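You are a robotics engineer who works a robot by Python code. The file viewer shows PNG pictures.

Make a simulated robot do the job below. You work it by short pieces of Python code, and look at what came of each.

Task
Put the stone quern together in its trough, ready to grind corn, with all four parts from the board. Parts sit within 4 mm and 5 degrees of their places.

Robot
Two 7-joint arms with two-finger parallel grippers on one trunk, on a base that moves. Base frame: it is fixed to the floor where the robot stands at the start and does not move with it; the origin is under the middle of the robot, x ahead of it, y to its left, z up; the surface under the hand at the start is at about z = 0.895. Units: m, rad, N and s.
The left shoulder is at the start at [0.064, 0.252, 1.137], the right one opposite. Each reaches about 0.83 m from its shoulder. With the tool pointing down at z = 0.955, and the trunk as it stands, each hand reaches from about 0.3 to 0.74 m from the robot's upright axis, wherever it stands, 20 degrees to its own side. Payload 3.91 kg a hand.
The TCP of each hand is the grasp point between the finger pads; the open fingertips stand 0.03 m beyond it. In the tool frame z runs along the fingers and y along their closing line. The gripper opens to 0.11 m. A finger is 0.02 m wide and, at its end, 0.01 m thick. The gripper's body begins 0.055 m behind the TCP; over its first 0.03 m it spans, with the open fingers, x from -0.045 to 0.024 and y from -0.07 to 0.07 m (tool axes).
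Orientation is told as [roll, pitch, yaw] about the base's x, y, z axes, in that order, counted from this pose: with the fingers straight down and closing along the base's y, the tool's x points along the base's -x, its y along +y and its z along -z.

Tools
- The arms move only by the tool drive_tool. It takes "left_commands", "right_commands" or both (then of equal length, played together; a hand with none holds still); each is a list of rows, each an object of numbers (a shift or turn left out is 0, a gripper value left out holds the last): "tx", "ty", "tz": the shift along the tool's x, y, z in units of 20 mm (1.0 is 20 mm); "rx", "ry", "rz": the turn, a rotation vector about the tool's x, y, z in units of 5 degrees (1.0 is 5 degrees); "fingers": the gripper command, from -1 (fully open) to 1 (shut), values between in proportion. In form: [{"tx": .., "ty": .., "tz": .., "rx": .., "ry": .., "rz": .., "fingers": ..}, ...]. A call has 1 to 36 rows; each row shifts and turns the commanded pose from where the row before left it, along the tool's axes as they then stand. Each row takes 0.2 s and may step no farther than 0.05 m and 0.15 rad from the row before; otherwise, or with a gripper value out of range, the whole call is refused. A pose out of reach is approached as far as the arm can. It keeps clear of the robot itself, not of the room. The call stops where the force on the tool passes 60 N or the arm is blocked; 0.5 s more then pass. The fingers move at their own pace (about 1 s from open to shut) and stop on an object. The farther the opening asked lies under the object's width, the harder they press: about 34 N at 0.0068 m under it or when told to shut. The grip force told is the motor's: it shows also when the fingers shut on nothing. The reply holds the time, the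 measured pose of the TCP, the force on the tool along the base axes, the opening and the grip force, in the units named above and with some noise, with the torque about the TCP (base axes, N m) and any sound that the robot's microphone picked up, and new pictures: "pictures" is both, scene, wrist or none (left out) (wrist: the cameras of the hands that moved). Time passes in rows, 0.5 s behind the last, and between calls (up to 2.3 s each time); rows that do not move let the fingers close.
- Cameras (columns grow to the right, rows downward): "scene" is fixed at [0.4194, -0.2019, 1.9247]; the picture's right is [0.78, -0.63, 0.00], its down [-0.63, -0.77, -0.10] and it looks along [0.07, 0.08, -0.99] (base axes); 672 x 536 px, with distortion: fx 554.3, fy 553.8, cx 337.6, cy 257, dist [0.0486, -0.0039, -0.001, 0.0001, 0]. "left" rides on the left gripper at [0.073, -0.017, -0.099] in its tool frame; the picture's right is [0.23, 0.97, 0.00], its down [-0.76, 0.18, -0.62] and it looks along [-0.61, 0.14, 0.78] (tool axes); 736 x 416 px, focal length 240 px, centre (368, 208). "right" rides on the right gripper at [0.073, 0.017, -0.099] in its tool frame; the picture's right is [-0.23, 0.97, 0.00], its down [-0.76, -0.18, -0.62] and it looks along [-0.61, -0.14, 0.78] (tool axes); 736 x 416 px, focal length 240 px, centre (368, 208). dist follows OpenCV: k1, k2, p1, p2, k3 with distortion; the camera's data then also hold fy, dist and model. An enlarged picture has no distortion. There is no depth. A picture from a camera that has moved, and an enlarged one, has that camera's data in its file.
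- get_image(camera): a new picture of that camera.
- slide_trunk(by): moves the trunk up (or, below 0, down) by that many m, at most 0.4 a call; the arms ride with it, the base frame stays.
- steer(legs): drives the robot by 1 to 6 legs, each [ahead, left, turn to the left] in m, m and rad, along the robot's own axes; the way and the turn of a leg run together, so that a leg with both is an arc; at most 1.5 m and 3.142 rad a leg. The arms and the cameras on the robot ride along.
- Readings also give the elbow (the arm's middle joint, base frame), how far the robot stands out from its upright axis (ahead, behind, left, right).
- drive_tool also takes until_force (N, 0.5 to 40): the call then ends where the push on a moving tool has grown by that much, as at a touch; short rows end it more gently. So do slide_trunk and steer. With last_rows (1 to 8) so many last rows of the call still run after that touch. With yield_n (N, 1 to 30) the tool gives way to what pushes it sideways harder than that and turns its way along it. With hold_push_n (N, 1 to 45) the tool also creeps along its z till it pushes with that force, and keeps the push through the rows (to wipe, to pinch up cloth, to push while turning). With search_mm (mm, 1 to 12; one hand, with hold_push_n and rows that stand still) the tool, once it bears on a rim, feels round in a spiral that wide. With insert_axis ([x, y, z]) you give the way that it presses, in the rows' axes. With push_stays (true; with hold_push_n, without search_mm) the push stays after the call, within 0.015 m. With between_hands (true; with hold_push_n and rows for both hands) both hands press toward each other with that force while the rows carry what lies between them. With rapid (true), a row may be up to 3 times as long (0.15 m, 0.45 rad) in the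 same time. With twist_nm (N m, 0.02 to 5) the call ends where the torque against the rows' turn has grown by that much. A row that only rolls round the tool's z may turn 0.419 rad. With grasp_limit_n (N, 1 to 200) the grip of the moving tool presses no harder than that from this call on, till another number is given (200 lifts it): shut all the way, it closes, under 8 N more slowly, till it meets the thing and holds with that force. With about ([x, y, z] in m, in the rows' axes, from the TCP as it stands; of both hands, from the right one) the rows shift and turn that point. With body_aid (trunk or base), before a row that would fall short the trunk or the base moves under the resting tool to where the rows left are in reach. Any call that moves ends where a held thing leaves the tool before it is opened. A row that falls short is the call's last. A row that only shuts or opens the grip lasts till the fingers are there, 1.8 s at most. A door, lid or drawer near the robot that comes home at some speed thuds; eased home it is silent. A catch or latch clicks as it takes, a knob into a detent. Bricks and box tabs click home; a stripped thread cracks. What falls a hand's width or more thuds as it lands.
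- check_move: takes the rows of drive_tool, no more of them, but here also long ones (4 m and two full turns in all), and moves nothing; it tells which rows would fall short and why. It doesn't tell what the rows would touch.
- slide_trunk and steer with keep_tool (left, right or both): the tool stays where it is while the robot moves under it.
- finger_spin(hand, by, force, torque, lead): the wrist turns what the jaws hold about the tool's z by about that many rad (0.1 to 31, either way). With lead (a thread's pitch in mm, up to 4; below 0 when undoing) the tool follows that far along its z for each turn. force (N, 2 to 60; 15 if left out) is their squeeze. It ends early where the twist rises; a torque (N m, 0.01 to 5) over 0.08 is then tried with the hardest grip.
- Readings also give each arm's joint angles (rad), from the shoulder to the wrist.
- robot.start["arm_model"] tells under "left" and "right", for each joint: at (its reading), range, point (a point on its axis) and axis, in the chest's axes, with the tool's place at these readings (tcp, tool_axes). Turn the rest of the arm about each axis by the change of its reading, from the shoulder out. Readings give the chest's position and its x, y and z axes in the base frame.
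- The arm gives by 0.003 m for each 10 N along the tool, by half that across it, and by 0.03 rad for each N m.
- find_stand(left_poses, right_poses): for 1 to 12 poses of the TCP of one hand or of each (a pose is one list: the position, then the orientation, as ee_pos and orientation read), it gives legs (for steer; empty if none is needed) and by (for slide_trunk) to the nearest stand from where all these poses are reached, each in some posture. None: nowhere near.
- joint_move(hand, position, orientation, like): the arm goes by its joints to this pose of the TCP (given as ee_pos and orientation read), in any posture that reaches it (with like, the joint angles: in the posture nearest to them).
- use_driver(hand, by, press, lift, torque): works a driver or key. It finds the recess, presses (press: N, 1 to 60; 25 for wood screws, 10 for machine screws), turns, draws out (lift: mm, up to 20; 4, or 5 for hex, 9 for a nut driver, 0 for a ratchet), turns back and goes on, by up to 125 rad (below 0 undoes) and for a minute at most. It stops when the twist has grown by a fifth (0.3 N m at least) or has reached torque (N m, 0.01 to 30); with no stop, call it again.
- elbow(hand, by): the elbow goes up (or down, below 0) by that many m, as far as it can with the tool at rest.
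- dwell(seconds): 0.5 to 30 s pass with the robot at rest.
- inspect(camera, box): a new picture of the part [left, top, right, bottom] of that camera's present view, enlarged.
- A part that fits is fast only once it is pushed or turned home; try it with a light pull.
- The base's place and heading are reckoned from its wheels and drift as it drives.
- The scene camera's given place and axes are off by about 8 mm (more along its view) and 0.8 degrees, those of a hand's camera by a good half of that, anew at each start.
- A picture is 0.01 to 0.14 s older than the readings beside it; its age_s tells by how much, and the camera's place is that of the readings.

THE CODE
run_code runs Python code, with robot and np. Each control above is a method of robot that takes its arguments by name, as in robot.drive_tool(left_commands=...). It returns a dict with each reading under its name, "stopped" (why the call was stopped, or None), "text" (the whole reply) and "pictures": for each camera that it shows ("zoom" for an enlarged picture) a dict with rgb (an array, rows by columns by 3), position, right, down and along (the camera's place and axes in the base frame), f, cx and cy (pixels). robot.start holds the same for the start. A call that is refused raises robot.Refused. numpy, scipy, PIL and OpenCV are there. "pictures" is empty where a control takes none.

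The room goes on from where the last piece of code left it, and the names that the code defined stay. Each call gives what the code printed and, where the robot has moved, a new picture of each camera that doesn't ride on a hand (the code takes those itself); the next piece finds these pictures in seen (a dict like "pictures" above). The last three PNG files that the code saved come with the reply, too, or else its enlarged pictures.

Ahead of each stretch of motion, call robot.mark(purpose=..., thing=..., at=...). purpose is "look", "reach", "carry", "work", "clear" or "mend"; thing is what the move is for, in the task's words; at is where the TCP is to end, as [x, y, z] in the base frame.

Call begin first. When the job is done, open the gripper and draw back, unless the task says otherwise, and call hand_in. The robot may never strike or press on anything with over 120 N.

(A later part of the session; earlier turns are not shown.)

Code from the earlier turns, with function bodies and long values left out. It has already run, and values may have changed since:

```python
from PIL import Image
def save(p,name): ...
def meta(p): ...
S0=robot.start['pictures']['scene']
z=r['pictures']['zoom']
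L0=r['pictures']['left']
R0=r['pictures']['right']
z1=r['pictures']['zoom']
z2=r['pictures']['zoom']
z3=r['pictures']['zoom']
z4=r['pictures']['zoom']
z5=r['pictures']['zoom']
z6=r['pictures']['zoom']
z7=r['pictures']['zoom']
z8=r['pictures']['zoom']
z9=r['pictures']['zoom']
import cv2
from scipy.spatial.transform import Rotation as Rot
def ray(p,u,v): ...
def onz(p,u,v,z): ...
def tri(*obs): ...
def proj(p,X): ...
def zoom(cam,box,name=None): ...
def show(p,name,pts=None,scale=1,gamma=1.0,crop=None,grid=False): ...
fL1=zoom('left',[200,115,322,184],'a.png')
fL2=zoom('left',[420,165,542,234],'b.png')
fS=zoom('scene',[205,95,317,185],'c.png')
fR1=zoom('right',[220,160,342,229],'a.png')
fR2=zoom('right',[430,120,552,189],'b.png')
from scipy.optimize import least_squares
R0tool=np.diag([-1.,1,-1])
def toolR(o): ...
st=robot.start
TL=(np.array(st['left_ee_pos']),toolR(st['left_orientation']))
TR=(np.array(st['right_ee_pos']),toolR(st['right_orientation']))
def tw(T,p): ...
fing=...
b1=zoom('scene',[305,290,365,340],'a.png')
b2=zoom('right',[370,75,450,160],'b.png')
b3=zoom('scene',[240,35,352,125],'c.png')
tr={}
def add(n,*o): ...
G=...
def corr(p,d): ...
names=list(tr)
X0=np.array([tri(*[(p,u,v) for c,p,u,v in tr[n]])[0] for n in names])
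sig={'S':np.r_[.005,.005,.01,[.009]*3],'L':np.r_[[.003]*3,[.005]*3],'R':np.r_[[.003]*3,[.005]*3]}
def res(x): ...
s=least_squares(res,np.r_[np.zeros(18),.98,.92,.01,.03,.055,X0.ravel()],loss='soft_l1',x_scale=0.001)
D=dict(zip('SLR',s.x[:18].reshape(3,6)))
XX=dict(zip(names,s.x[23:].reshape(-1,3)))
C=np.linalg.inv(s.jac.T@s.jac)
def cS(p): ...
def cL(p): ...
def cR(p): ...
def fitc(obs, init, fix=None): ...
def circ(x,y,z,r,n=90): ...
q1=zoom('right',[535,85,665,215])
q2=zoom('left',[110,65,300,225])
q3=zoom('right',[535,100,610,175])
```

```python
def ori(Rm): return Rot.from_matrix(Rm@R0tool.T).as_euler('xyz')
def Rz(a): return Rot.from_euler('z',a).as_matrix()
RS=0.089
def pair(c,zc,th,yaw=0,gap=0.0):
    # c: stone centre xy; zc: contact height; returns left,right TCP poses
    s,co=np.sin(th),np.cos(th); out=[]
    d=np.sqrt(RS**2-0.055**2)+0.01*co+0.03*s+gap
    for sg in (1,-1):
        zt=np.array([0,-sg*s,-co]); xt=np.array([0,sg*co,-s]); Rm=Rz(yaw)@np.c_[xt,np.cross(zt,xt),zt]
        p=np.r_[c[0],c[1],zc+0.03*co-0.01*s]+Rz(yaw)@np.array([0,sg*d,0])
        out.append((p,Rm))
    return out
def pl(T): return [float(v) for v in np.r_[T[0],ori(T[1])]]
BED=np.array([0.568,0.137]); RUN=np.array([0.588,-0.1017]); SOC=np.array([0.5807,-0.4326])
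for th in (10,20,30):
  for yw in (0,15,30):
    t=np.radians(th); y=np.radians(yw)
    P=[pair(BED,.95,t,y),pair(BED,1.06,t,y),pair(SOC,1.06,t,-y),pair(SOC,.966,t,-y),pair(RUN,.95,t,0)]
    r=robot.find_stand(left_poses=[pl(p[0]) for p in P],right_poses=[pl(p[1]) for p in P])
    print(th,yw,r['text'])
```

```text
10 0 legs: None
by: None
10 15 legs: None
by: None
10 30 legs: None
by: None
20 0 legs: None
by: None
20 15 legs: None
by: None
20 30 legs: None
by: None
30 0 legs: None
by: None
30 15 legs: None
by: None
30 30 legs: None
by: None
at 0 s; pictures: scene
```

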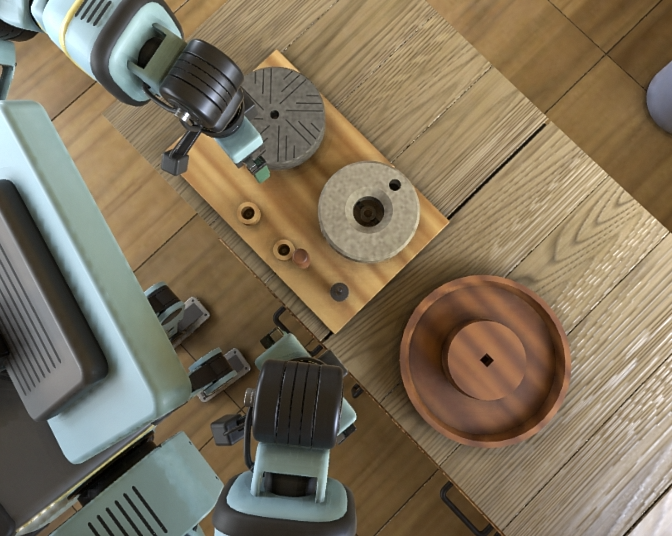

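```python
AM=robot.start['arm_model']
def fk(h,q,ch):
    m=AM[h]; Rm=np.eye(3); t=np.zeros(3); pts=[];axs=[]
    for i in range(7):
        a=np.array(m['axis'][i]);a=a/np.linalg.norm(a);p=np.array(m['point'][i])
        pts.append(Rm@p+t); axs.append(Rm@a)
        Ri=Rot.from_rotvec(a*(q[i]-m['at'][i])).as_matrix()
        t=t+Rm@(p-Ri@p); Rm=Rm@Ri
    P=Rm@np.array(m['tcp'])+t; Rt=Rm@np.array(m['tool_axes']).T
    return ch[0]+ch[1]@P, ch[1]@Rt, np.array([ch[0]+ch[1]@p for p in pts]), np.array([ch[1]@a for a in axs])
def chest(r): return (np.array(r['chest position']),np.array(r['chest axes']).T)
CH=chest(st)
for h in('left','right'):
    o=fk(h,st[h+'_joint angles'],CH); print(o[0],o[1],o[2],sep='\n')
for th in (10,20,30):
    t=np.radians(th)
    for nm,P in (('bed',[pair(BED,.95,t),pair(BED,1.06,t)]),('run',[pair(RUN,.95,t),pair(RUN,1.06,t)]),('soc',[pair(SOC,.966,t),pair(SOC,1.06,t)]),('run+soc',[pair(RUN,.95,t),pair(RUN,1.06,t),pair(SOC,.966,t),pair(SOC,1.06,t)]),('run+bed',[pair(RUN,.95,t),pair(RUN,1.06,t),pair(BED,.95,t),pair(BED,1.06,t)])):
        r=robot.find_stand(left_poses=[pl(p[0]) for p in P],right_poses=[pl(p[1]) for p in P])
        print(th,nm,r['text'].replace('\n',' '))
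```

```text
[0.4714 0.0783 1.1498]
[[-1.      0.001   0.0009]
 [ 0.001   1.      0.0012]
 [-0.0009  0.0012 -1.    ]]
[[0.0634 0.1813 1.1368]
 [0.0634 0.2513 1.1368]
 [0.1447 0.2904 1.1794]
 [0.3452 0.3542 1.2838]
 [0.4024 0.2731 1.3106]
 [0.4712 0.078  1.3398]
 [0.4712 0.0781 1.2848]]
[ 0.3527 -0.2491  1.2529]
[[-1.     -0.0019 -0.001 ]
 [-0.0019  1.     -0.0009]
 [ 0.001  -0.001  -1.    ]]
[[ 0.0634 -0.1827  1.1368]
 [ 0.0634 -0.2527  1.1368]
 [ 0.0742 -0.3168  1.2127]
 [ 0.1233 -0.4506  1.3992]
 [ 0.2041 -0.3951  1.43  ]
 [ 0.3529 -0.2489  1.4429]
 [ 0.3528 -0.2489  1.3879]]
10 bed legs: [[0.075, 0.225, 0.0]] by: 0.0
10 run legs: [[0.0, -0.075, 0.0]] by: 0.0
10 soc legs: [[0.075, -0.375, 0.0]] by: 0.0
10 run+soc legs: [[0.075, -0.375, 0.0], [0.0, 0.0, 0.262]] by: 0.1
10 run+bed legs: [[0.075, 0.225, 0.0], [0.0, 0.0, -0.262]] by: 0.0
20 bed legs: [[0.075, 0.225, 0.0]] by: 0.0
20 run legs: [[0.0, -0.075, 0.0]] by: 0.0
20 soc legs: [[0.075, -0.375, 0.0]] by: 0.0
20 run+soc legs: [[0.075, -0.375, 0.0], [0.0, 0.0, 0.262]] by: 0.0
20 run+bed legs: [] by: 0.0
30 bed legs: [[0.0, 0.15, 0.0]] by: 0.0
30 run legs: [[0.0, -0.075, 0.0]] by: 0.0
30 soc legs: [[0.075, -0.375, 0.0]] by: 0.0
30 run+soc legs: [[0.075, -0.375, 0.0], [0.0, 0.0, 0.262]] by: 0.0
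30 run+bed legs: [] by: 0.0
at 0 s; pictures: scene
```

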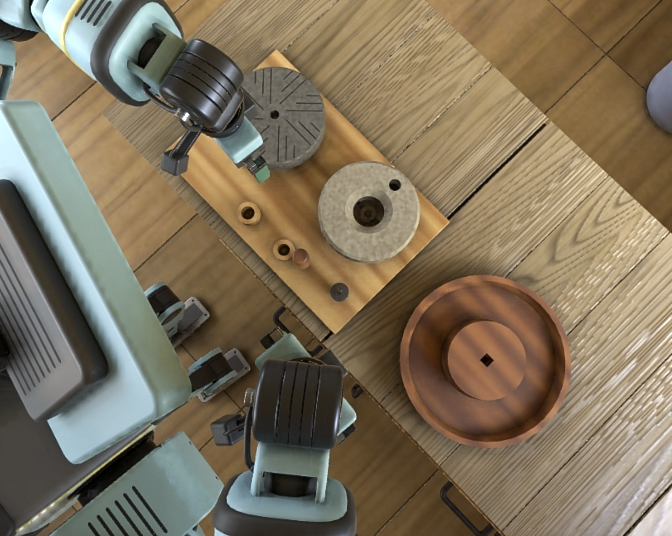

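```python
ims=[];
for i in range(4):
    q4=zoom('right',[385,108,460,160]); ims.append(np.asarray(q4['rgb']).astype(float))
q4=dict(q4); q4['rgb']=np.mean(ims,0); print(meta(q4))
sp=np.array([0.4587,-0.1789])
def sq(c,z,a,h=0.008): return np.array([np.r_[c+h*2**.5*np.array([np.cos(a+np.pi/4+k*np.pi/2),np.sin(a+np.pi/4+k*np.pi/2)]),z] for k in range(4)])
print(proj(cR(q4),np.r_[sp,.905]),proj(cR(q4),np.r_[sp,.9368]))
u,v=proj(cR(q4),np.r_[sp,.925])[0]
show(q4,'a.png',scale=6,gamma=0.5,crop=(int(u)-80,int(v)-60,int(u)+80,int(v)+70)); print(int(u)-80,int(v)-60)
q5=zoom('left',[100,0,260,90]); show(q5,'b.png',scale=1.5,gamma=0.6)
q6=zoom('right',[440,85,520,150]); show(q6,'c.png',scale=1.5,gamma=0.6)
```

```text
{'position': array([ 0.2804, -0.2316,  1.3517]), 'right': array([0.2256, 0.9742, 0.0008]), 'down': array([ 0.7615, -0.1768,  0.6236]), 'along': array([ 0.6076, -0.1401, -0.7818]), 'f': 1921.0, 'cx': -68.0, 'cy': 800.0, 'age_s': 0.115}
[[331.8425 148.0601]] [[354.2839 199.6149]]
265 119
at 0 s; pictures: a.png, b.png, c.png
```

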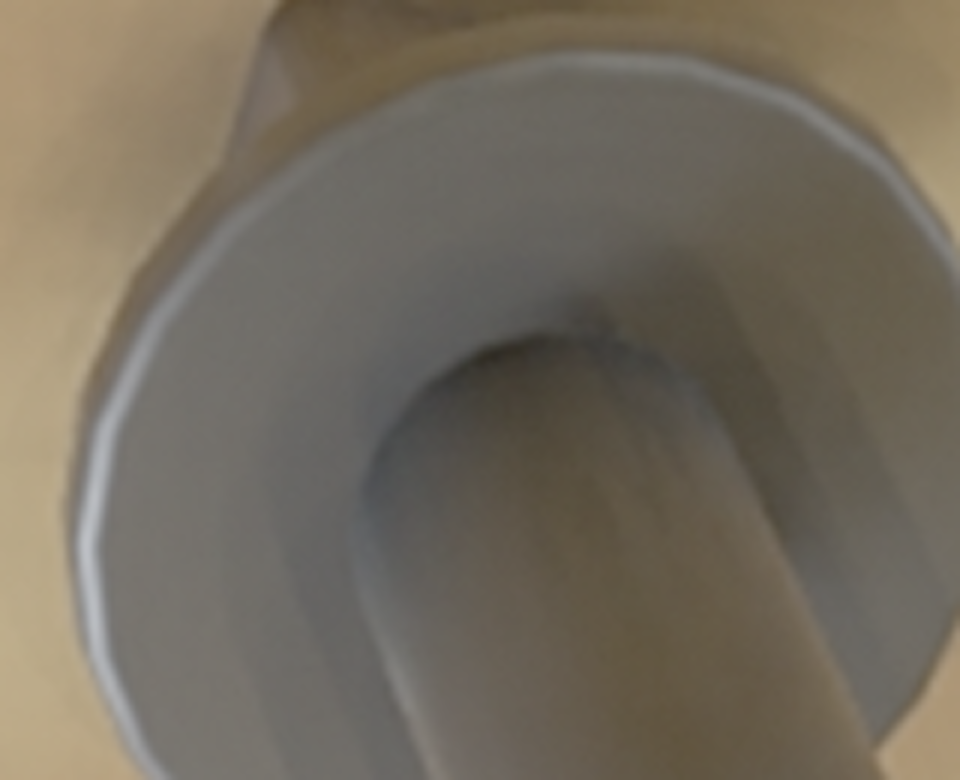

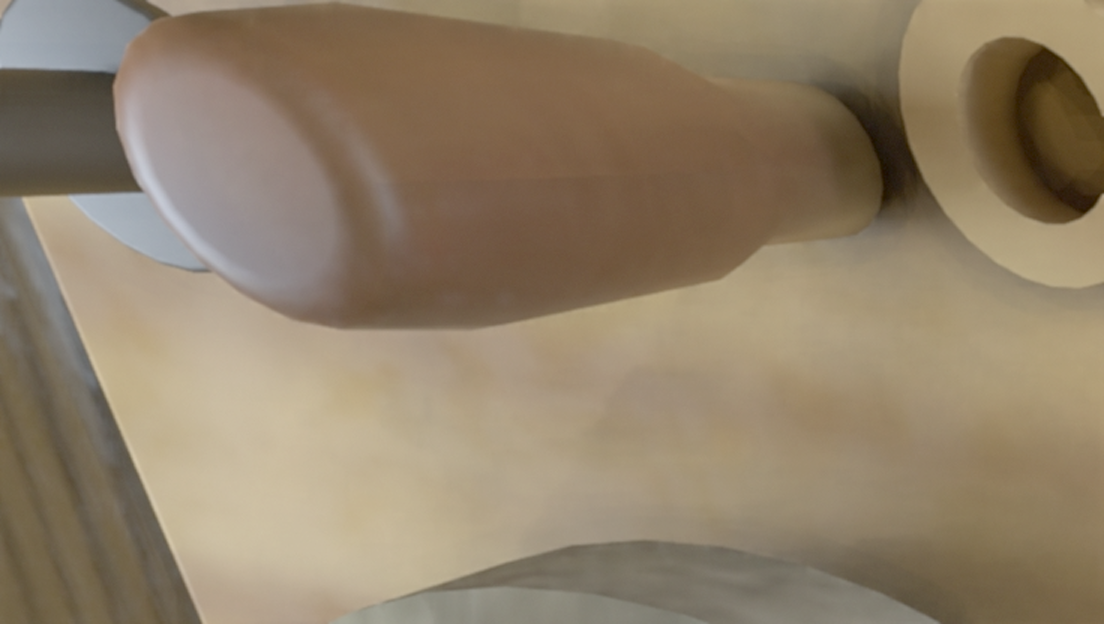

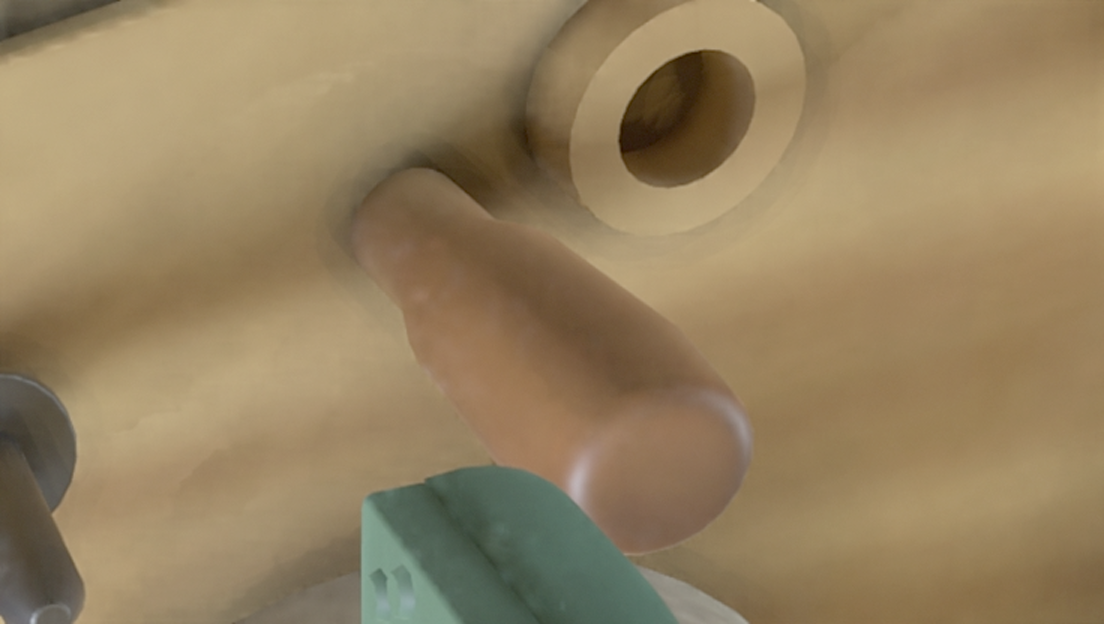

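```python
x0,y0=280,100
im=(np.clip(q4['rgb']/255,0,1)**0.5*255).astype('uint8')[y0:y0+70,x0:x0+100]
im=cv2.resize(im,None,fx=10,fy=10,interpolation=cv2.INTER_CUBIC); Image.fromarray(im).save('a.png')
for a in (0,10,20,30,40): print(a,((proj(cR(q4),sq(sp,.905,np.radians(a)))-(x0,y0))*10).round(0).tolist())
```

```text
0 [[895.0, 733.0], [831.0, 66.0], [136.0, 224.0], [214.0, 884.0]]
10 [[943.0, 659.0], [760.0, 27.0], [89.0, 300.0], [284.0, 921.0]]
20 [[979.0, 579.0], [681.0, 2.0], [55.0, 381.0], [361.0, 945.0]]
30 [[1001.0, 496.0], [597.0, -8.0], [35.0, 465.0], [442.0, 954.0]]
40 [[1009.0, 413.0], [511.0, -4.0], [30.0, 548.0], [526.0, 950.0]]
at 0 s; pictures: a.png
```

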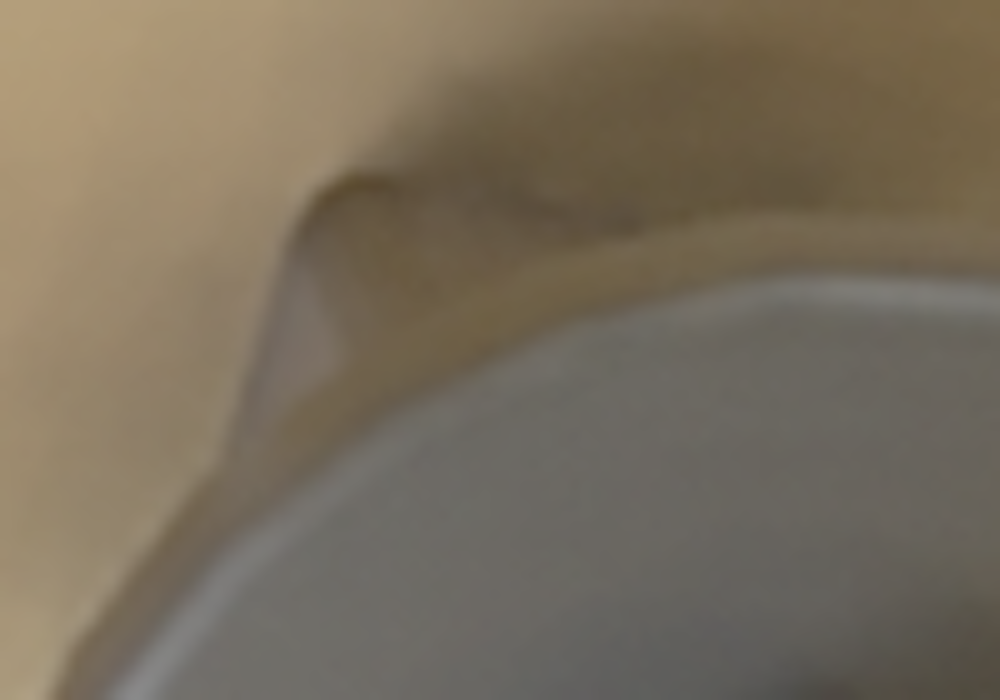

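```python
def bearing(p,a,b,z):
    d=onz(p,*b,z)-onz(p,*a,z); return np.degrees(np.arctan2(d[1],d[0]))
f=lambda u,v:(x0+u/10,y0+v/10)
print(bearing(cR(q4),f(290,250),f(220,465),.906),bearing(cR(q4),f(400,180),f(650,228),.906), onz(cR(q4),*f(320,165),.907)[:2]-sp)
sk=[(342.5,249),(363,269.5),(343,290.5),(322.5,270)]
print([bearing(cS(z6),sk[i],sk[(i+1)%4],.9477)%90 for i in range(4)])
q7=zoom('scene',[470,345,504,375],'a.png'); q8=zoom('right',[285,198,340,229],'b.png')
```

```text
-24.752613207564647 66.27677591998192 [-0.0092 -0.0039]
[np.float64(5.106227836246546), np.float64(5.626098348161435), np.float64(5.19113367154263), np.float64(5.710477795923024)]
at 0 s; pictures: a.png, b.png
```

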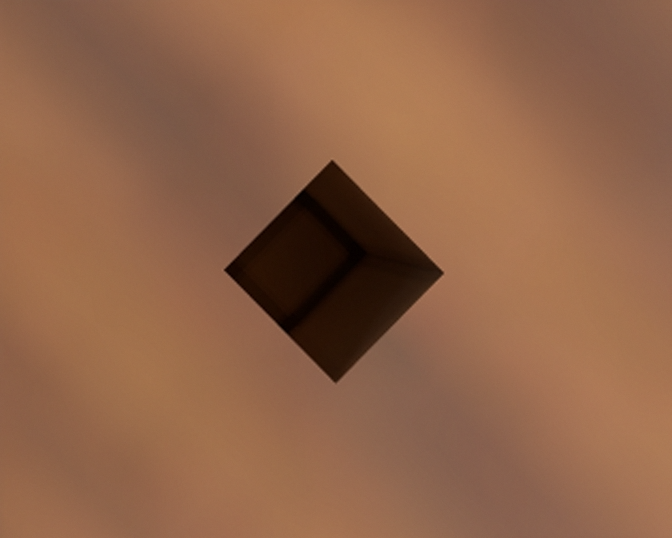

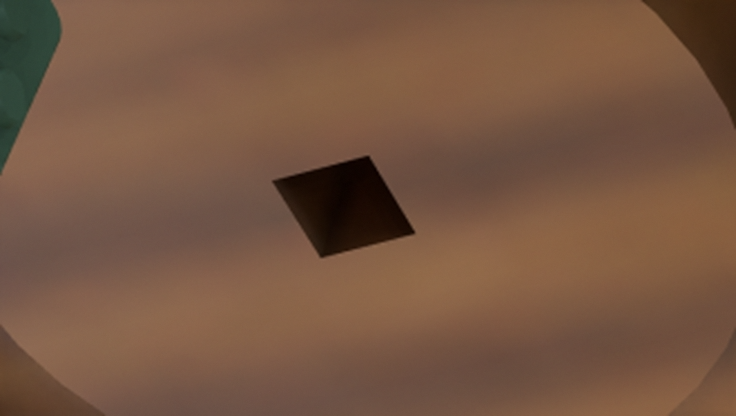

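```python
from scipy.spatial.transform import Slerp
from scipy.interpolate import CubicSpline, PchipInterpolator
last=dict(robot.start)
def pose(h,r=None):
    r=r or last; return (np.array(r[h+'_ee_pos']),toolR(r[h+'_orientation']))
def down(yaw_deg): return toolR([0,0,np.radians(yaw_deg)])
def fv(w): return float(np.clip(1-2*w/0.11,-1,1))
def ease(n,a=0.25,b=0.3):
    t=(np.arange(200)+.5)/200; v=np.minimum(1,np.minimum(0.15+t/max(a,1e-6),0.15+(1-t)/max(b,1e-6))); c=np.r_[0,np.cumsum(v)];c/=c[-1]
    return np.interp(np.arange(1,n+1)/n,np.linspace(0,1,201),c)
def path(Ts,n,a=0.25,b=0.3,rw=0.25):
    # smooth path through poses Ts (first is the start), n rows
    P=np.array([T[0] for T in Ts]); Rs=Rot.from_matrix([T[1] for T in Ts])
    seg=[max(np.linalg.norm(P[i+1]-P[i]),rw*(Rs[i].inv()*Rs[i+1]).magnitude(),1e-5) for i in range(len(Ts)-1)]
    s=np.r_[0,np.cumsum(seg)];s/=s[-1]
    fp=PchipInterpolator(s,P); sl=Slerp(s,Rs)
    return [(fp(u),sl(min(u,1.0)).as_matrix()) for u in ease(n,a,b)]
def rows(T0,Ts,fing=None):
    out=[];p,Rm=T0
    for i,(p1,R1) in enumerate(Ts):
        t=Rm.T@(p1-p)/0.02; w=np.degrees(Rot.from_matrix(Rm.T@R1).as_rotvec())/5
        d=dict(zip(('tx','ty','tz','rx','ry','rz'),[float(round(v,5)) for v in np.r_[t,w]]))
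        if fing is not None:
            fi=fing[i] if hasattr(fing,'__len__') else fing
            if fi is not None: d['fingers']=float(fi)
        out.append(d);p,Rm=p1,R1
    return out
def mx(rs): return (round(max(np.linalg.norm([r.get(k,0) for k in('tx','ty','tz')]) for r in rs)*.02,4),round(max(np.linalg.norm([r.get(k,0) for k in('rx','ry','rz')]) for r in rs)*np.radians(5),3))
def rep(r,hs=('left','right')):
    global last; last=r
    print('t',r.get('t'),'stopped:',r['stopped'])
    for h in hs: print(h,r[h+'_ee_pos'],r[h+'_orientation'],'F',r[h+'_wrist_force'],'M',r[h+'_moment'],'open',r[h+'_opening'],r[h+'_grasp_force'])
    known=set(robot.start)
    for k in r:
        if k not in known: print(' ',k,':',r[k])
T0=pose('right'); Tpre=(np.r_[sp,1.065],down(-30))
rw1=rows(T0,path([T0,(np.r_[sp+[-.012,-.008],1.12],down(-28)),Tpre],10),fv(0.05)); print(mx(rw1))
print(robot.check_move(right_commands=rw1)['text'])
Tg=(np.r_[sp,.987],down(-30)); 
print(robot.check_move(right_commands=rows(T0,[Tpre,Tg,(np.r_[sp,1.08],down(-30)),(np.r_[SOC,1.08],down(0)),(np.r_[SOC,1.0],down(0))]))['text'])
```

```text
(np.float64(0.0303), np.float64(0.081))
every row is in reach
every row is in reach
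at 0 s; pictures: scene
```

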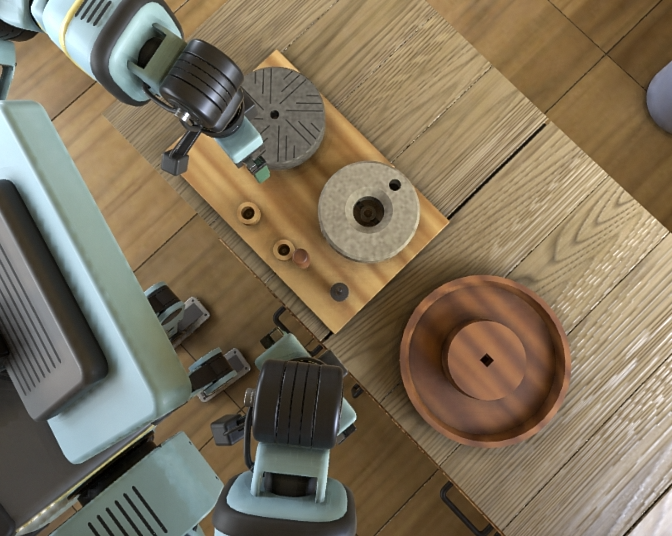

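```python
robot.mark(purpose='reach',thing='spindle',at=[float(sp[0]),float(sp[1]),0.987])
r=robot.drive_tool(right_commands=rw1,pictures='wrist'); rep(r); print(r['text'])
r1=r; R1=r['pictures']['right']; save(R1,'a.png')
def camc(p,T,h):
    # apply the hand-camera correction, which was found at the start pose, at pose T
    Ts=TL if h=='left' else TR; d=D['L' if h=='left' else 'R']; M=T[1]@Ts[1].T
    return corr(p,np.r_[M@d[:3],M@d[3:]])
T1=pose('right'); uv=proj(camc(R1,T1,'right'),[np.r_[sp,1.0045],np.r_[sp,.9368],np.r_[sp,.905]]); print(uv)
c=uv.mean(0); w1=zoom('right',[c[0]-90,c[1]-50,c[0]+90,c[1]+62])
show(w1,'b.png',scale=1.5,gamma=.6,pts=np.vstack([proj(camc(w1,T1,'right'),X) for X in (circ(*sp,.9368,.0166,30),circ(*sp,1.0045,.003,12),sq(sp,.905,np.radians(-24.3),.0075))]))
```

```text
t 2.5 stopped: None
left [0.4712, 0.0796, 1.15] [0.0, -0.001, -0.001] F [-0.1, -0.1, -0.5] M [0.02, 0.01, -0.02] open 0.1098 0.0
right [0.4588, -0.1795, 1.0664] [0.0, -0.003, -0.526] F [-0.6, -0.2, -0.7] M [-0.02, -0.03, -0.01] open 0.0501 0.0
  right joints allow a turn about the tool's z of : [4.538, -1.571]
t: 2.5
left_ee_pos: [0.4712, 0.0796, 1.15]
left_orientation: [0.0, -0.001, -0.001]
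left_wrist_force: [-0.1, -0.1, -0.5]
left_moment: [0.02, 0.01, -0.02]
left_opening: 0.1098
left_grasp_force: 0.0
left_joint angles: [2.522, 0.403, -1.599, 1.607, -1.119, 1.712, -1.911]
left_elbow: [0.3457, 0.3544, 1.282]
right_ee_pos: [0.4588, -0.1795, 1.0664]
right_orientation: [0.0, -0.003, -0.526]
right_wrist_force: [-0.6, -0.2, -0.7]
right_moment: [-0.02, -0.03, -0.01]
right_opening: 0.0501
right_grasp_force: 0.0
right_joint angles: [-0.424, 2.482, 1.082, 1.916, -1.087, 1.377, -1.539]
right_elbow: [0.2913, -0.4355, 1.3]
right joints allow a turn about the tool's z of: [4.538, -1.571]
trunk travel left (down, up): [-0.4, 0.114]
robot x, y, heading: [-0.0, -0.0032, -0.001]
stands out: [0.519, 0.291, 0.418, 0.51]
chest position: [0.0455, -0.0007, 1.1455]
chest axes: [[0.8925, 0.0, -0.4511], [0.0, 1.0, 0.0], [0.4511, 0.0, 0.8925]]
[[368.6717 148.2448]
 [368.9823 117.052 ]
 [369.0827 106.9718]]
at 3 s; pictures: scene, a.png, b.png
```

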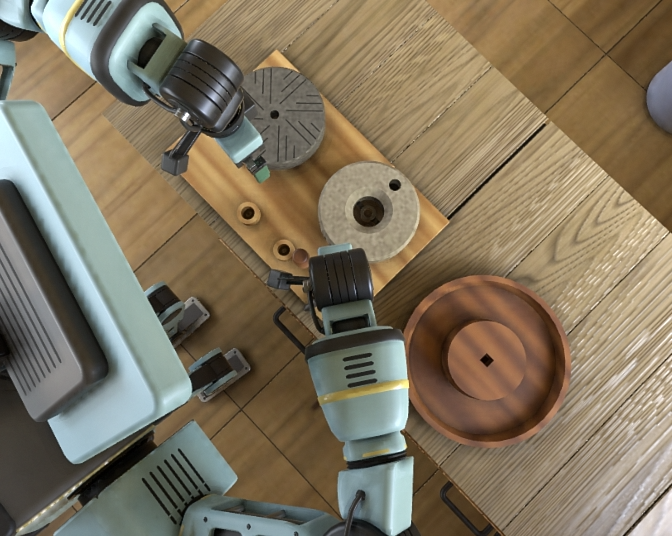

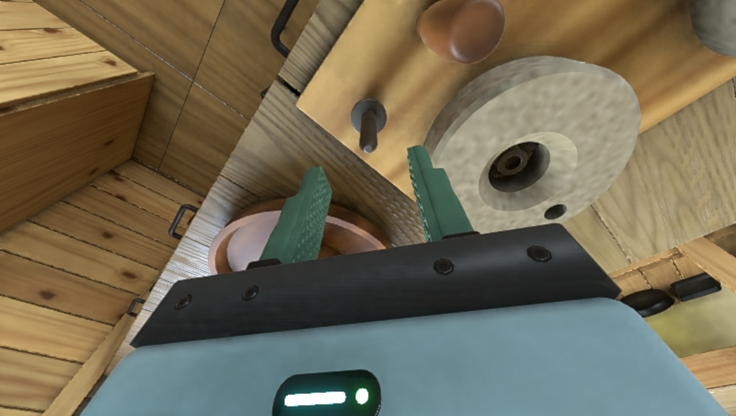

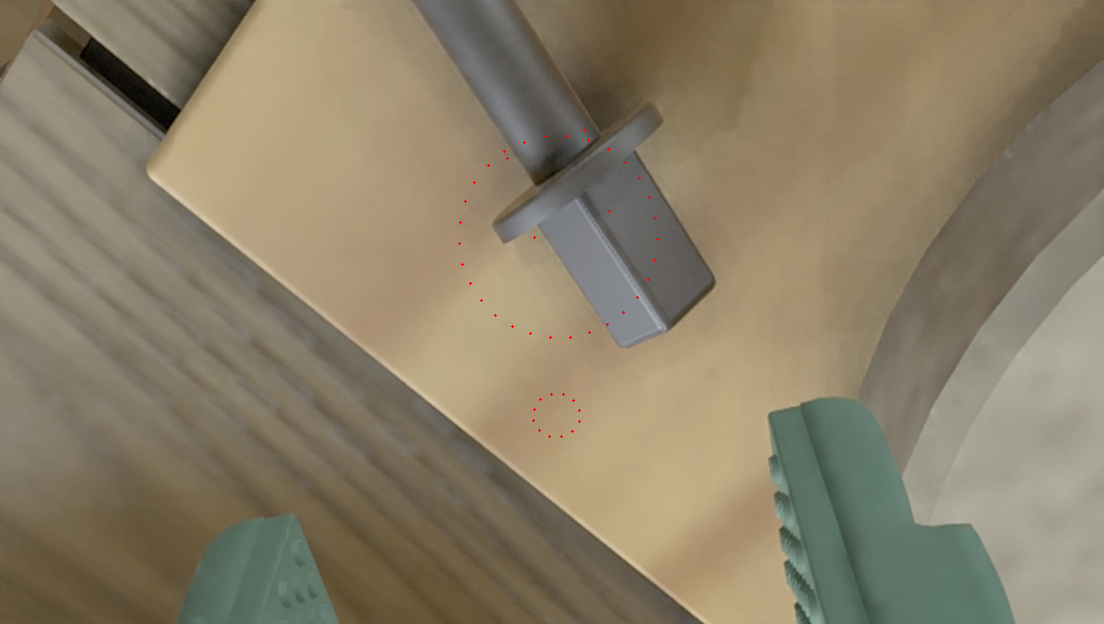

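```python
r=robot.get_image(camera='right'); print(r['text']); R2=r['pictures']['right']; save(R2,'a.png'); print(meta(R2))
w2=zoom('right',[250,0,480,170],'b.png')
w3=zoom('left',[0,0,200,112],'c.png')
```

```text
taken
{'position': array([ 0.4032, -0.1286,  1.1652]), 'right': array([0.6838, 0.7298, 0.0017]), 'down': array([ 0.569 , -0.5345,  0.625 ]), 'along': array([ 0.457 , -0.4263, -0.7806]), 'f': 240.1, 'cx': 368.0, 'cy': 208.0, 'age_s': 0.129}
at 3 s; pictures: a.png, b.png, c.png
```

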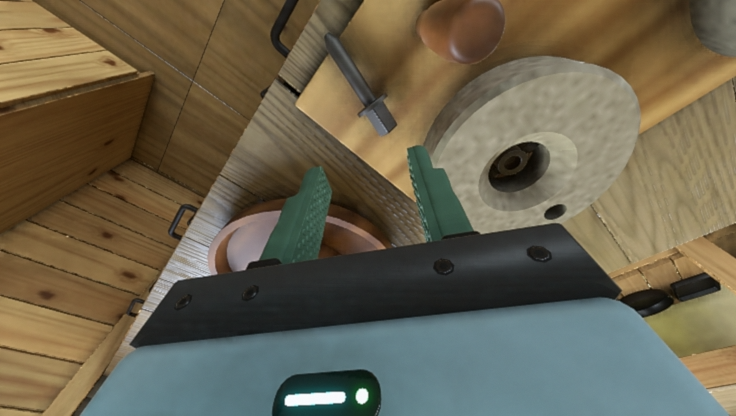

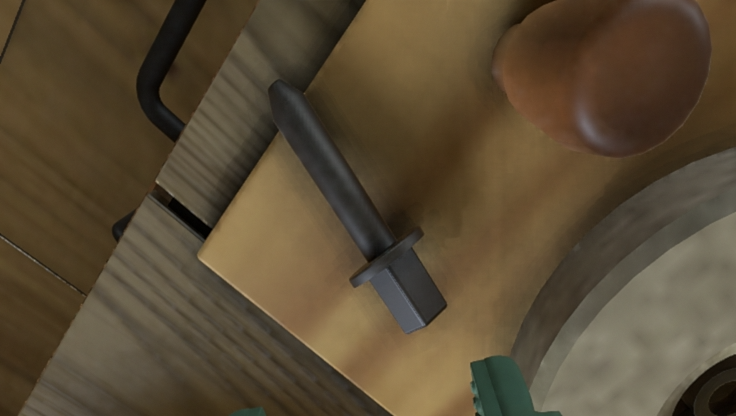

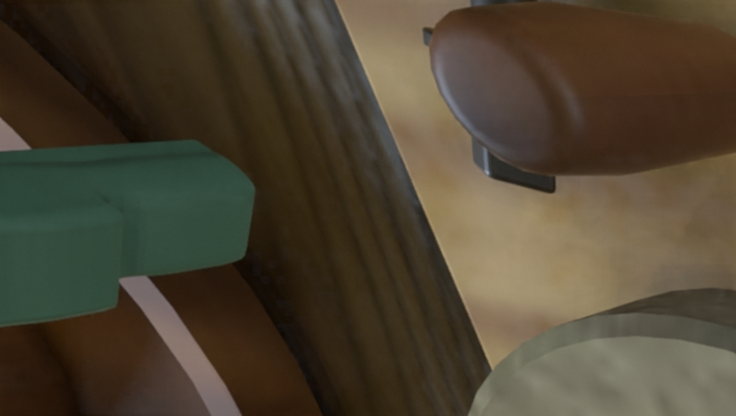

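```python
T1=pose('right')
w4=zoom('right',[310,75,433,144]); show(w4,'a.png',scale=1.5,gamma=.6)
w5=zoom('right',[290,20,413,89]); show(w5,'b.png',scale=1.5,gamma=.6)
w6=zoom('left',[90,0,213,69]); show(w6,'c.png',scale=1.5,gamma=.6)
print(meta(w4),meta(w5),meta(w6))
```

```text
{'position': array([ 0.4032, -0.1286,  1.1652]), 'right': array([0.6838, 0.7298, 0.0017]), 'down': array([ 0.569 , -0.5345,  0.625 ]), 'along': array([ 0.457 , -0.4263, -0.7806]), 'f': 1436.9, 'cx': 347.1, 'cy': 797.4, 'age_s': 0.129} {'position': array([ 0.4032, -0.1286,  1.1652]), 'right': array([0.6838, 0.7298, 0.0017]), 'down': array([ 0.569 , -0.5345,  0.625 ]), 'along': array([ 0.457 , -0.4263, -0.7806]), 'f': 1436.9, 'cx': 466.7, 'cy': 1126.5, 'age_s': 0.129} {'position': array([0.3998, 0.0614, 1.249 ]), 'right': array([-0.2271,  0.9739,  0.0007]), 'down': array([0.7613, 0.1771, 0.6238]), 'along': array([ 0.6074,  0.1422, -0.7816]), 'f': 1436.9, 'cx': 1663.5, 'cy': 1244.6, 'age_s': 0.134}
at 3 s; pictures: a.png, b.png, c.png
```

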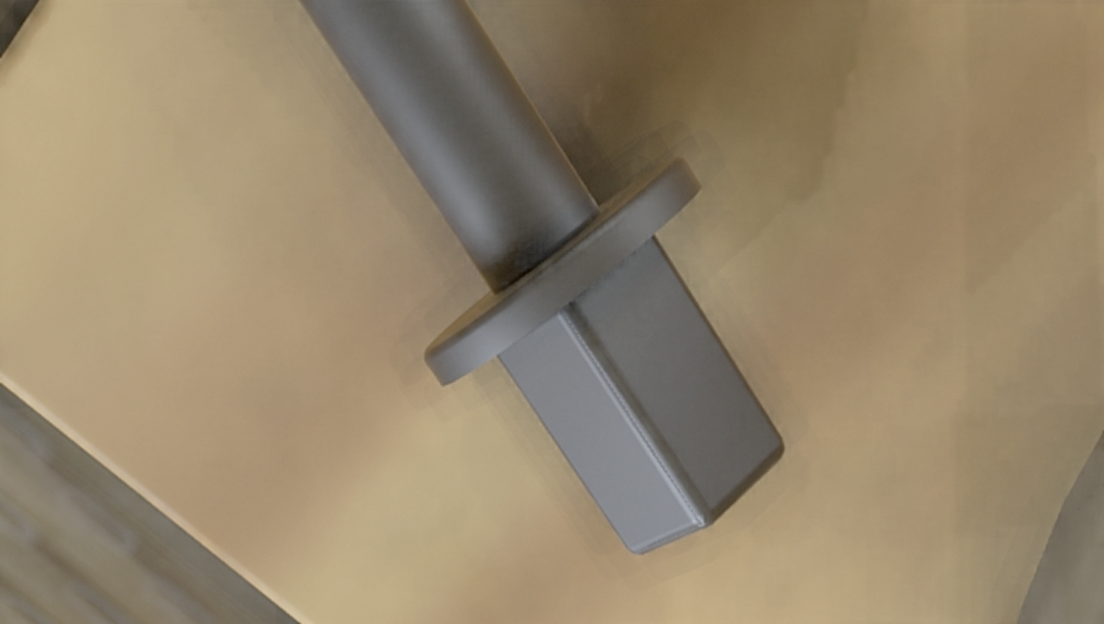

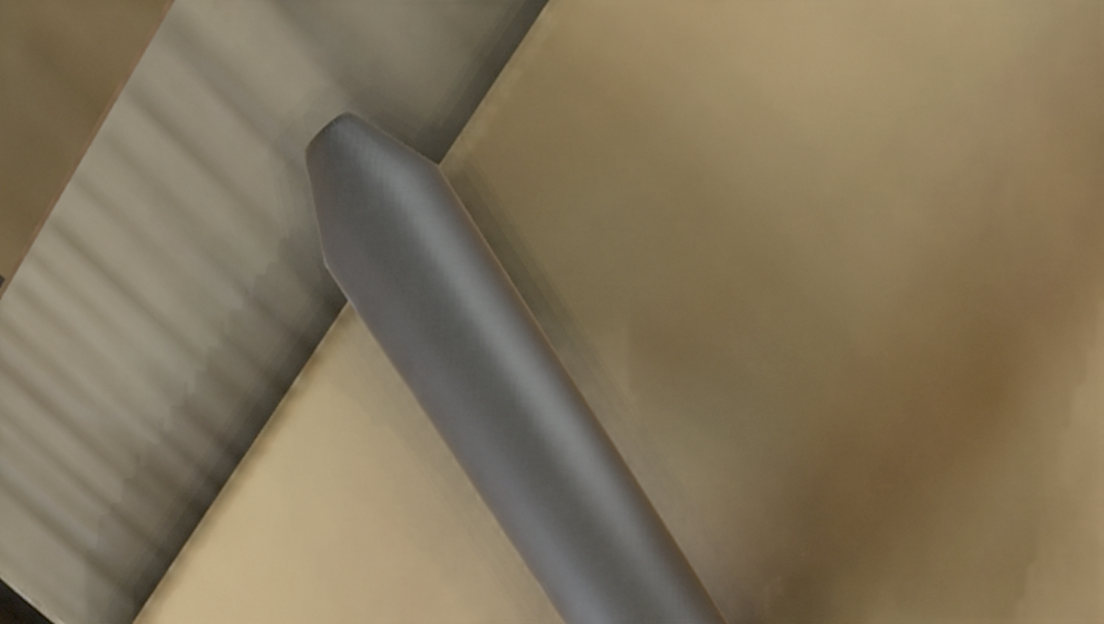

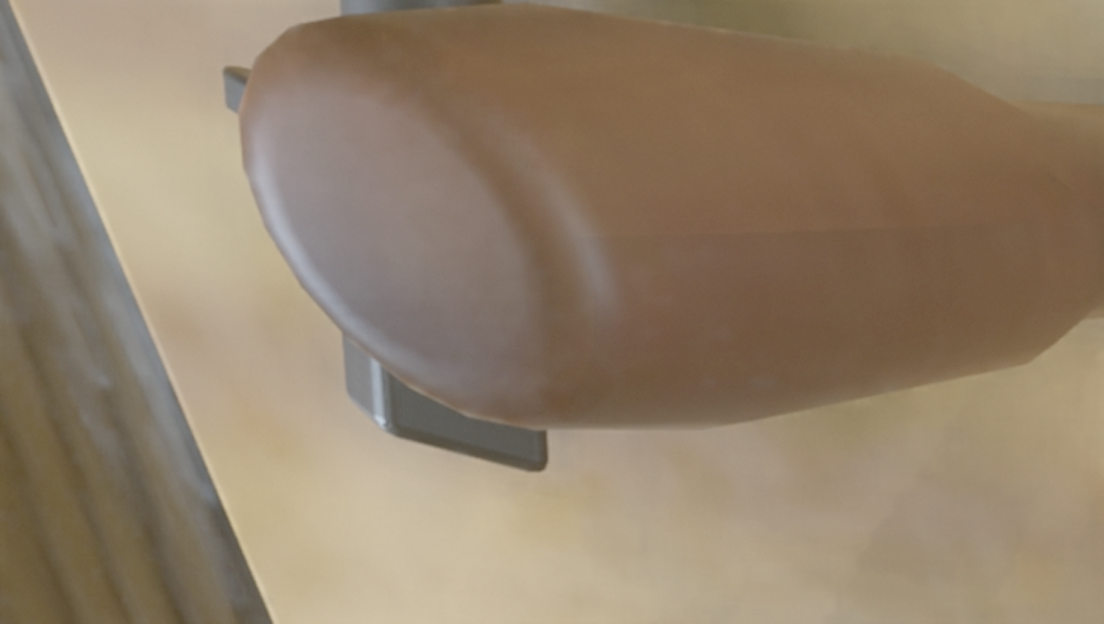

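```python
from scipy.spatial import ConvexHull
tt=np.linspace(0,2*np.pi,120,endpoint=False)
def ring(r,z): return np.c_[r*np.cos(tt),r*np.sin(tt),np.full(len(tt),z)]
def spparts(g):
    h,ls,rp,lp,tf,rf=g
    b=0.0007; sh=[]
    for k in range(4):
        for a in np.linspace(0,np.pi/2,5):
            c=np.array([h-b+b*np.cos(a),h-b+b*np.sin(a)]); c=Rz(k*np.pi/2)[:2,:2]@c
            sh+=[np.r_[c,-tf],np.r_[c,-tf-ls+b],np.r_[c*(h-b)/h,-tf-ls]]
    return {'pin':np.vstack([ring(rp,0),ring(rp,lp-0.0095),ring(0.003,lp)]),'fl':np.vstack([ring(rf,0),ring(rf,-tf)]),'sh':np.array(sh)}
def hulld(pic,X,uvs):
    q=proj(pic,X); H=ConvexHull(q); E=H.equations
    return (np.array(uvs)@E[:,:2].T+E[:,2]).max(1)
def drawhull(pic,parts,T):
    out=[]
    for X in parts.values():
        q=proj(pic,T[0]+X@T[1].T); H=ConvexHull(q); v=q[H.vertices]
        for i in range(len(v)):
            a,b=v[i],v[(i+1)%len(v)]; n=int(np.linalg.norm(b-a)/5)+1
            out+=[a+(b-a)*k/n for k in range(n)]
    return np.array(out)
k=lambda l:np.array(l,float)/1.5
p4,p5,p6=camc(w4,T1,'right'),camc(w5,T1,'right'),cL(w6)
obs=[(p4,'sh',k([(497,355),(626,545),(654,237),(781,438),(660,548),(690,535),(730,507),(770,468)])),
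(p4,'fl',k([(425,357),(434,371),(446,385),(680,157),(691,170),(700,187),(470,310),(640,183),(560,314),(620,265)])),
(p4,'pin',k([(300,0),(490,284),(467,0),(595,200)])),
(p5,'pin',k([(327,264),(566,622),(442,167),(727,622),(322,128),(313,205),(395,135)])),
(p6,'sh',k([(343,345),(346,385),(365,413),(420,441),(520,469),(547,445)])),
(p6,'fl',k([(223,72),(225,103)])),(p6,'pin',k([(341,5)]))]
g0=np.array([.0078,.028,.007,.068,.004,.0166])
def spT(x): return (x[:3],Rot.from_euler('ZYZ',x[3:6]).as_matrix())
def rs(x):
    T=spT(x); P=spparts(x[6:12]); r=[]
    for pic,n,uv in obs:
        r+=list(hulld(pic,T[0]+P[n]@T[1].T,uv)/(1 if pic is not p6 else 3))
    fl=T[0]+P['fl']@T[1].T; r.append((fl[:,2].min()-.9047)/.001)
    pn=T[0]+P['pin']@T[1].T; r.append((pn[120:240,2].min()-.9047)/.001)
    r+=list((x[6:12]-g0)/np.array([.001,.003,.001,.002,.001,.0002]))
    return np.array(r)
best=min((least_squares(rs,np.r_[.455,-.185,.921,np.radians([190,100,a]),g0],x_scale=np.r_[[.001]*3,[.02]*3,[.001]*6]) for a in (0,30,60)),key=lambda s:s.cost)
x=best.x; print(best.cost,x[:3],np.degrees(x[3:6]),x[6:]); print(best.fun.round(1))
SP=spT(x); gsp=x[6:12]; print(SP[1])
show(w4,'a.png',scale=1.5,gamma=.6,pts=drawhull(p4,spparts(gsp),SP))
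show(w6,'b.png',scale=1.5,gamma=.6,pts=drawhull(p6,spparts(gsp),SP))
```

```text
20.7017643609716 [ 0.4542 -0.1717  0.9219] [172.7037  99.7241  50.4183] [0.0075 0.0276 0.0071 0.0671 0.004  0.0168]
[ 0.8 -0.3 -0.7  0.2  0.1  0.5 -0.6 -0.4  0.1  0.4 -0.9 -0.2  0.7 -0.1  1.  -0.8  0.7 -0.7 -0.5 -1.6 -0.9  0.   2.4 -1.4  2.1 -1.2 -2.8  2.1  1.2
  0.1  0.1  0.3  0.2  0.8 -0.5  0.4  0.7 -0.4  0.7  0.5 -0.3 -0.1  0.1 -0.5 -0.   1. ]
[[ 0.0089 -0.21   -0.9777]
 [-0.7781 -0.6155  0.1252]
 [-0.628   0.7596 -0.1689]]
at 3 s; pictures: a.png, b.png
```

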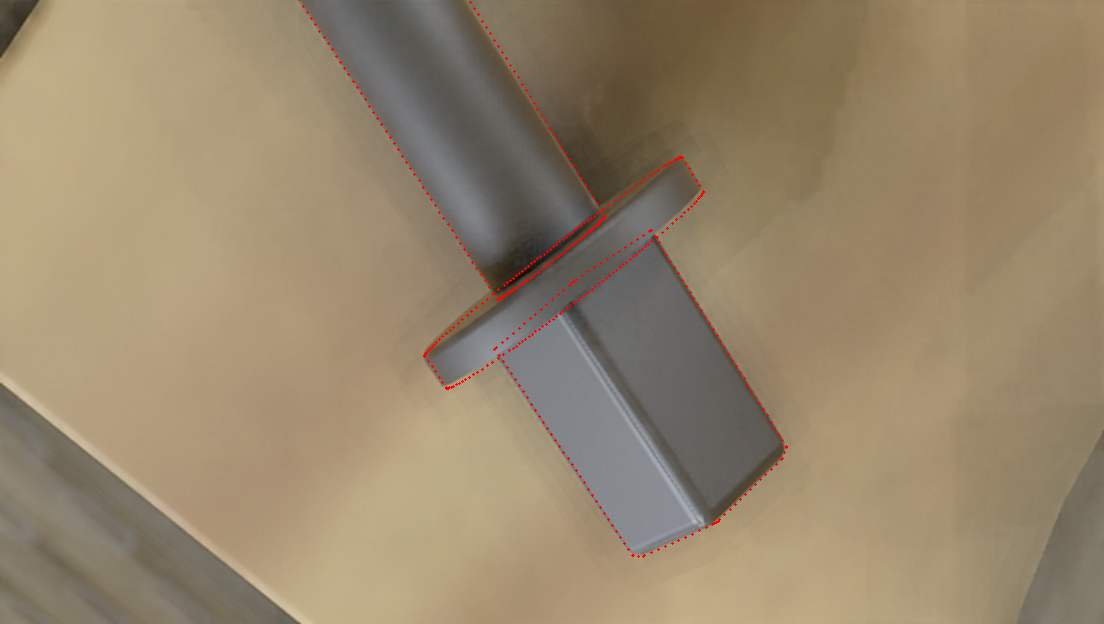

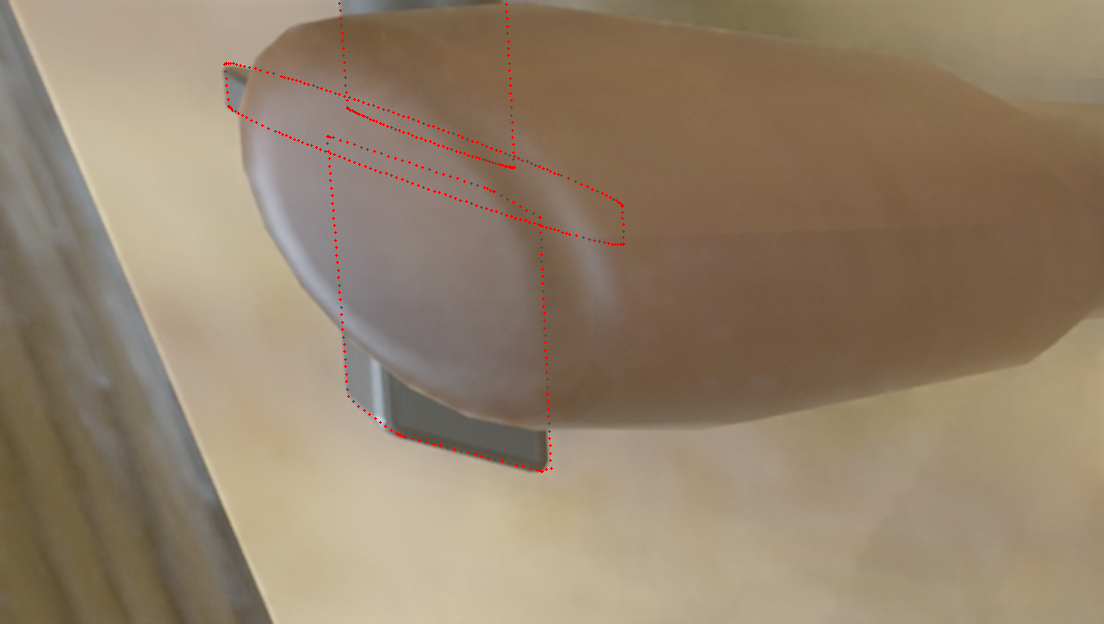

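```python
def box(x,y,z,n=(4,7,5)):
    return np.stack(np.meshgrid(np.linspace(*x,n[0]),np.linspace(*y,n[1]),np.linspace(*z,n[2])),-1).reshape(-1,3)
def grip_pts(w,h):
    sy=-0.017 if h=='left' else 0.017
    return np.vstack([box((-.045,.024),(-.07,.07),(-.14,-.055),(6,15,8)),box((-.01,.01),(w/2,w/2+.011),(0.005,.03),(3,2,4)),box((-.01,.01),(-w/2-.011,-w/2),(0.005,.03),(3,2,4)),
      box((-.011,.011),(w/2,w/2+.018),(-.055,.005),(3,2,6)),box((-.011,.011),(-w/2-.018,-w/2),(-.055,.005),(3,2,6)),box((.055,.10),(sy-.022,sy+.022),(-.13,-.085),(3,3,3)),box((-.05,.05),(-.05,.05),(-.24,-.14),(4,4,4))])
def dcyl(X,c):
    x,y,r,z0,z1=c; dr=np.hypot(X[:,0]-x,X[:,1]-y)-r; dz=np.maximum(z0-X[:,2],X[:,2]-z1)
    return (np.hypot(np.maximum(dr,0),np.maximum(dz,0))+np.minimum(np.maximum(dr,dz),0)).min()
HAN=np.array([0.4418,-0.0965])
OB={'handle':(*HAN,.0145,.905,1.032),'runner':(*RUN,.089,.905,.974),'bed':(*BED,.089,.905,.973),'ring1':(.4293,-.055,.021,.905,.928),'ring2':(.4211,.0395,.021,.905,.928),'trough':(*SOC,.15,.895,.935),'ped':(*SOC,.068,.895,.948)}
def clear(Ts,w,h,extra=None,ob=None):
    G=grip_pts(w,h) if extra is None else extra
    X=np.vstack([T[0]+G@T[1].T for T in Ts]); o={n:round(float(dcyl(X,c)),4) for n,c in (ob or OB).items()}; o['zmin']=round(float(X[:,2].min()),4); return o
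def mul(A,B): return (A[0]+A[1]@B[0],A[1]@B[1])
def inv(A): return (-A[1].T@A[0],A[1].T)
def sh(T,d): return (T[0]+np.array(d,float),T[1])
a=SP[1][:,2]; sdir=-np.r_[a[:2],0]; sdir/=np.linalg.norm(sdir); psi=np.radians(45)
zt=sdir*np.sin(psi)+np.array([0,0,-np.cos(psi)]); xt=-sdir*np.cos(psi)+np.array([0,0,-np.sin(psi)]); Rg=np.c_[xt,np.cross(zt,xt),zt]
low=np.r_[(SP[0]-0.026*sdir)[:2],0.9068]
Tg=(low-Rg@np.array([.01,0,.03]),Rg); print(Tg[0],ori(Rg))
Tpre=(Tg[0]-0.02*zt+np.array([0,0,0.015]),Rg)
T0=pose('right'); mid=Slerp([0,1],Rot.from_matrix([T0[1],Rg]))(0.65).as_matrix()
P1=path([T0,(np.array([.405,-.172,1.025]),mid),Tpre],10); rw2=rows(T0,P1,fv(0.04)); print(mx(rw2),clear(P1,.05,'right'),clear([Tg],.04,'right'))
HS=mul(inv(Tg),SP)  # spindle in the hand
def tool_for(spos,yaw): return mul((np.array(spos,float),Rz(np.radians(yaw))),inv(HS))
for yw in (5.2,95.2,185.2,275.2):
    T=tool_for(np.r_[SOC,1.0],yw); print(yw,T[0],T[1][:,2],np.degrees(Rot.from_matrix(Rg.T@T[1]).as_rotvec()))
    print('   ',robot.check_move(right_commands=rows(T0,[Tpre,Tg,sh(Tg,(0,-.02,.08)),T,tool_for(np.r_[SOC,.952],yw)]))['text'])
```

```text
[ 0.4144 -0.1666  0.9351] [ 0.     -0.7854 -0.1273]
(np.float64(0.0216), np.float64(0.109)) {'handle': 0.0222, 'runner': 0.0691, 'bed': 0.2053, 'ring1': 0.0561, 'ring2': 0.1364, 'trough': 0.1281, 'ped': 0.2072, 'zmin': 0.9359} {'handle': 0.011, 'runner': 0.0576, 'bed': 0.1921, 'ring1': 0.0537, 'ring2': 0.1225, 'trough': 0.1218, 'ped': 0.2038, 'zmin': 0.9068}
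5.2 [ 0.5668 -0.4186  1.0373] [ 0.5751 -0.5795 -0.5775] [  12.7735   39.584  -150.165 ]
    right hand would fall short: row 1, 2, 3, 4, 5 (row 1: joint 4 at its end (1 is at the shoulder); short by 0.021 m and 0.157 rad; another posture of the arm reaches the last pose; with body_aid the robot looks for a place from which the rows are in reach)
95.2 [ 0.5667 -0.4465  1.0373] [ 0.5795  0.5751 -0.5775] [-11.6815  51.4789 137.3274]
    right hand would fall short: row 1, 2, 3, 4 (row 1: joint 4 at its end (1 is at the shoulder); short by 0.021 m and 0.157 rad; another posture of the arm reaches the last pose; with body_aid the robot looks for a place from which the rows are in reach)
185.2 [ 0.5946 -0.4466  1.0373] [-0.5751  0.5795 -0.5775] [-3.6435 95.6557 42.8333]
    right hand would fall short: row 1, 2, 3, 4, 5 (row 1: joint 4 at its end (1 is at the shoulder); short by 0.021 m and 0.157 rad; no clear posture reaches the last pose from here; it does with the base 0.2 m ahead and 0.0 to the left; with body_aid the robot looks for a place from which the rows are in reach)
275.2 [ 0.5947 -0.4187  1.0373] [-0.5795 -0.5751 -0.5775] [  4.9847  92.0243 -58.5995]
    right hand would fall short: row 1, 2, 3, 4, 5 (row 1: joint 4 at its end (1 is at the shoulder); short by 0.021 m and 0.157 rad; the last pose is in reach with the trunk moved by -0.05 m; with body_aid the robot looks for a place from which the rows are in reach)
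at 3 s; pictures: scene
```

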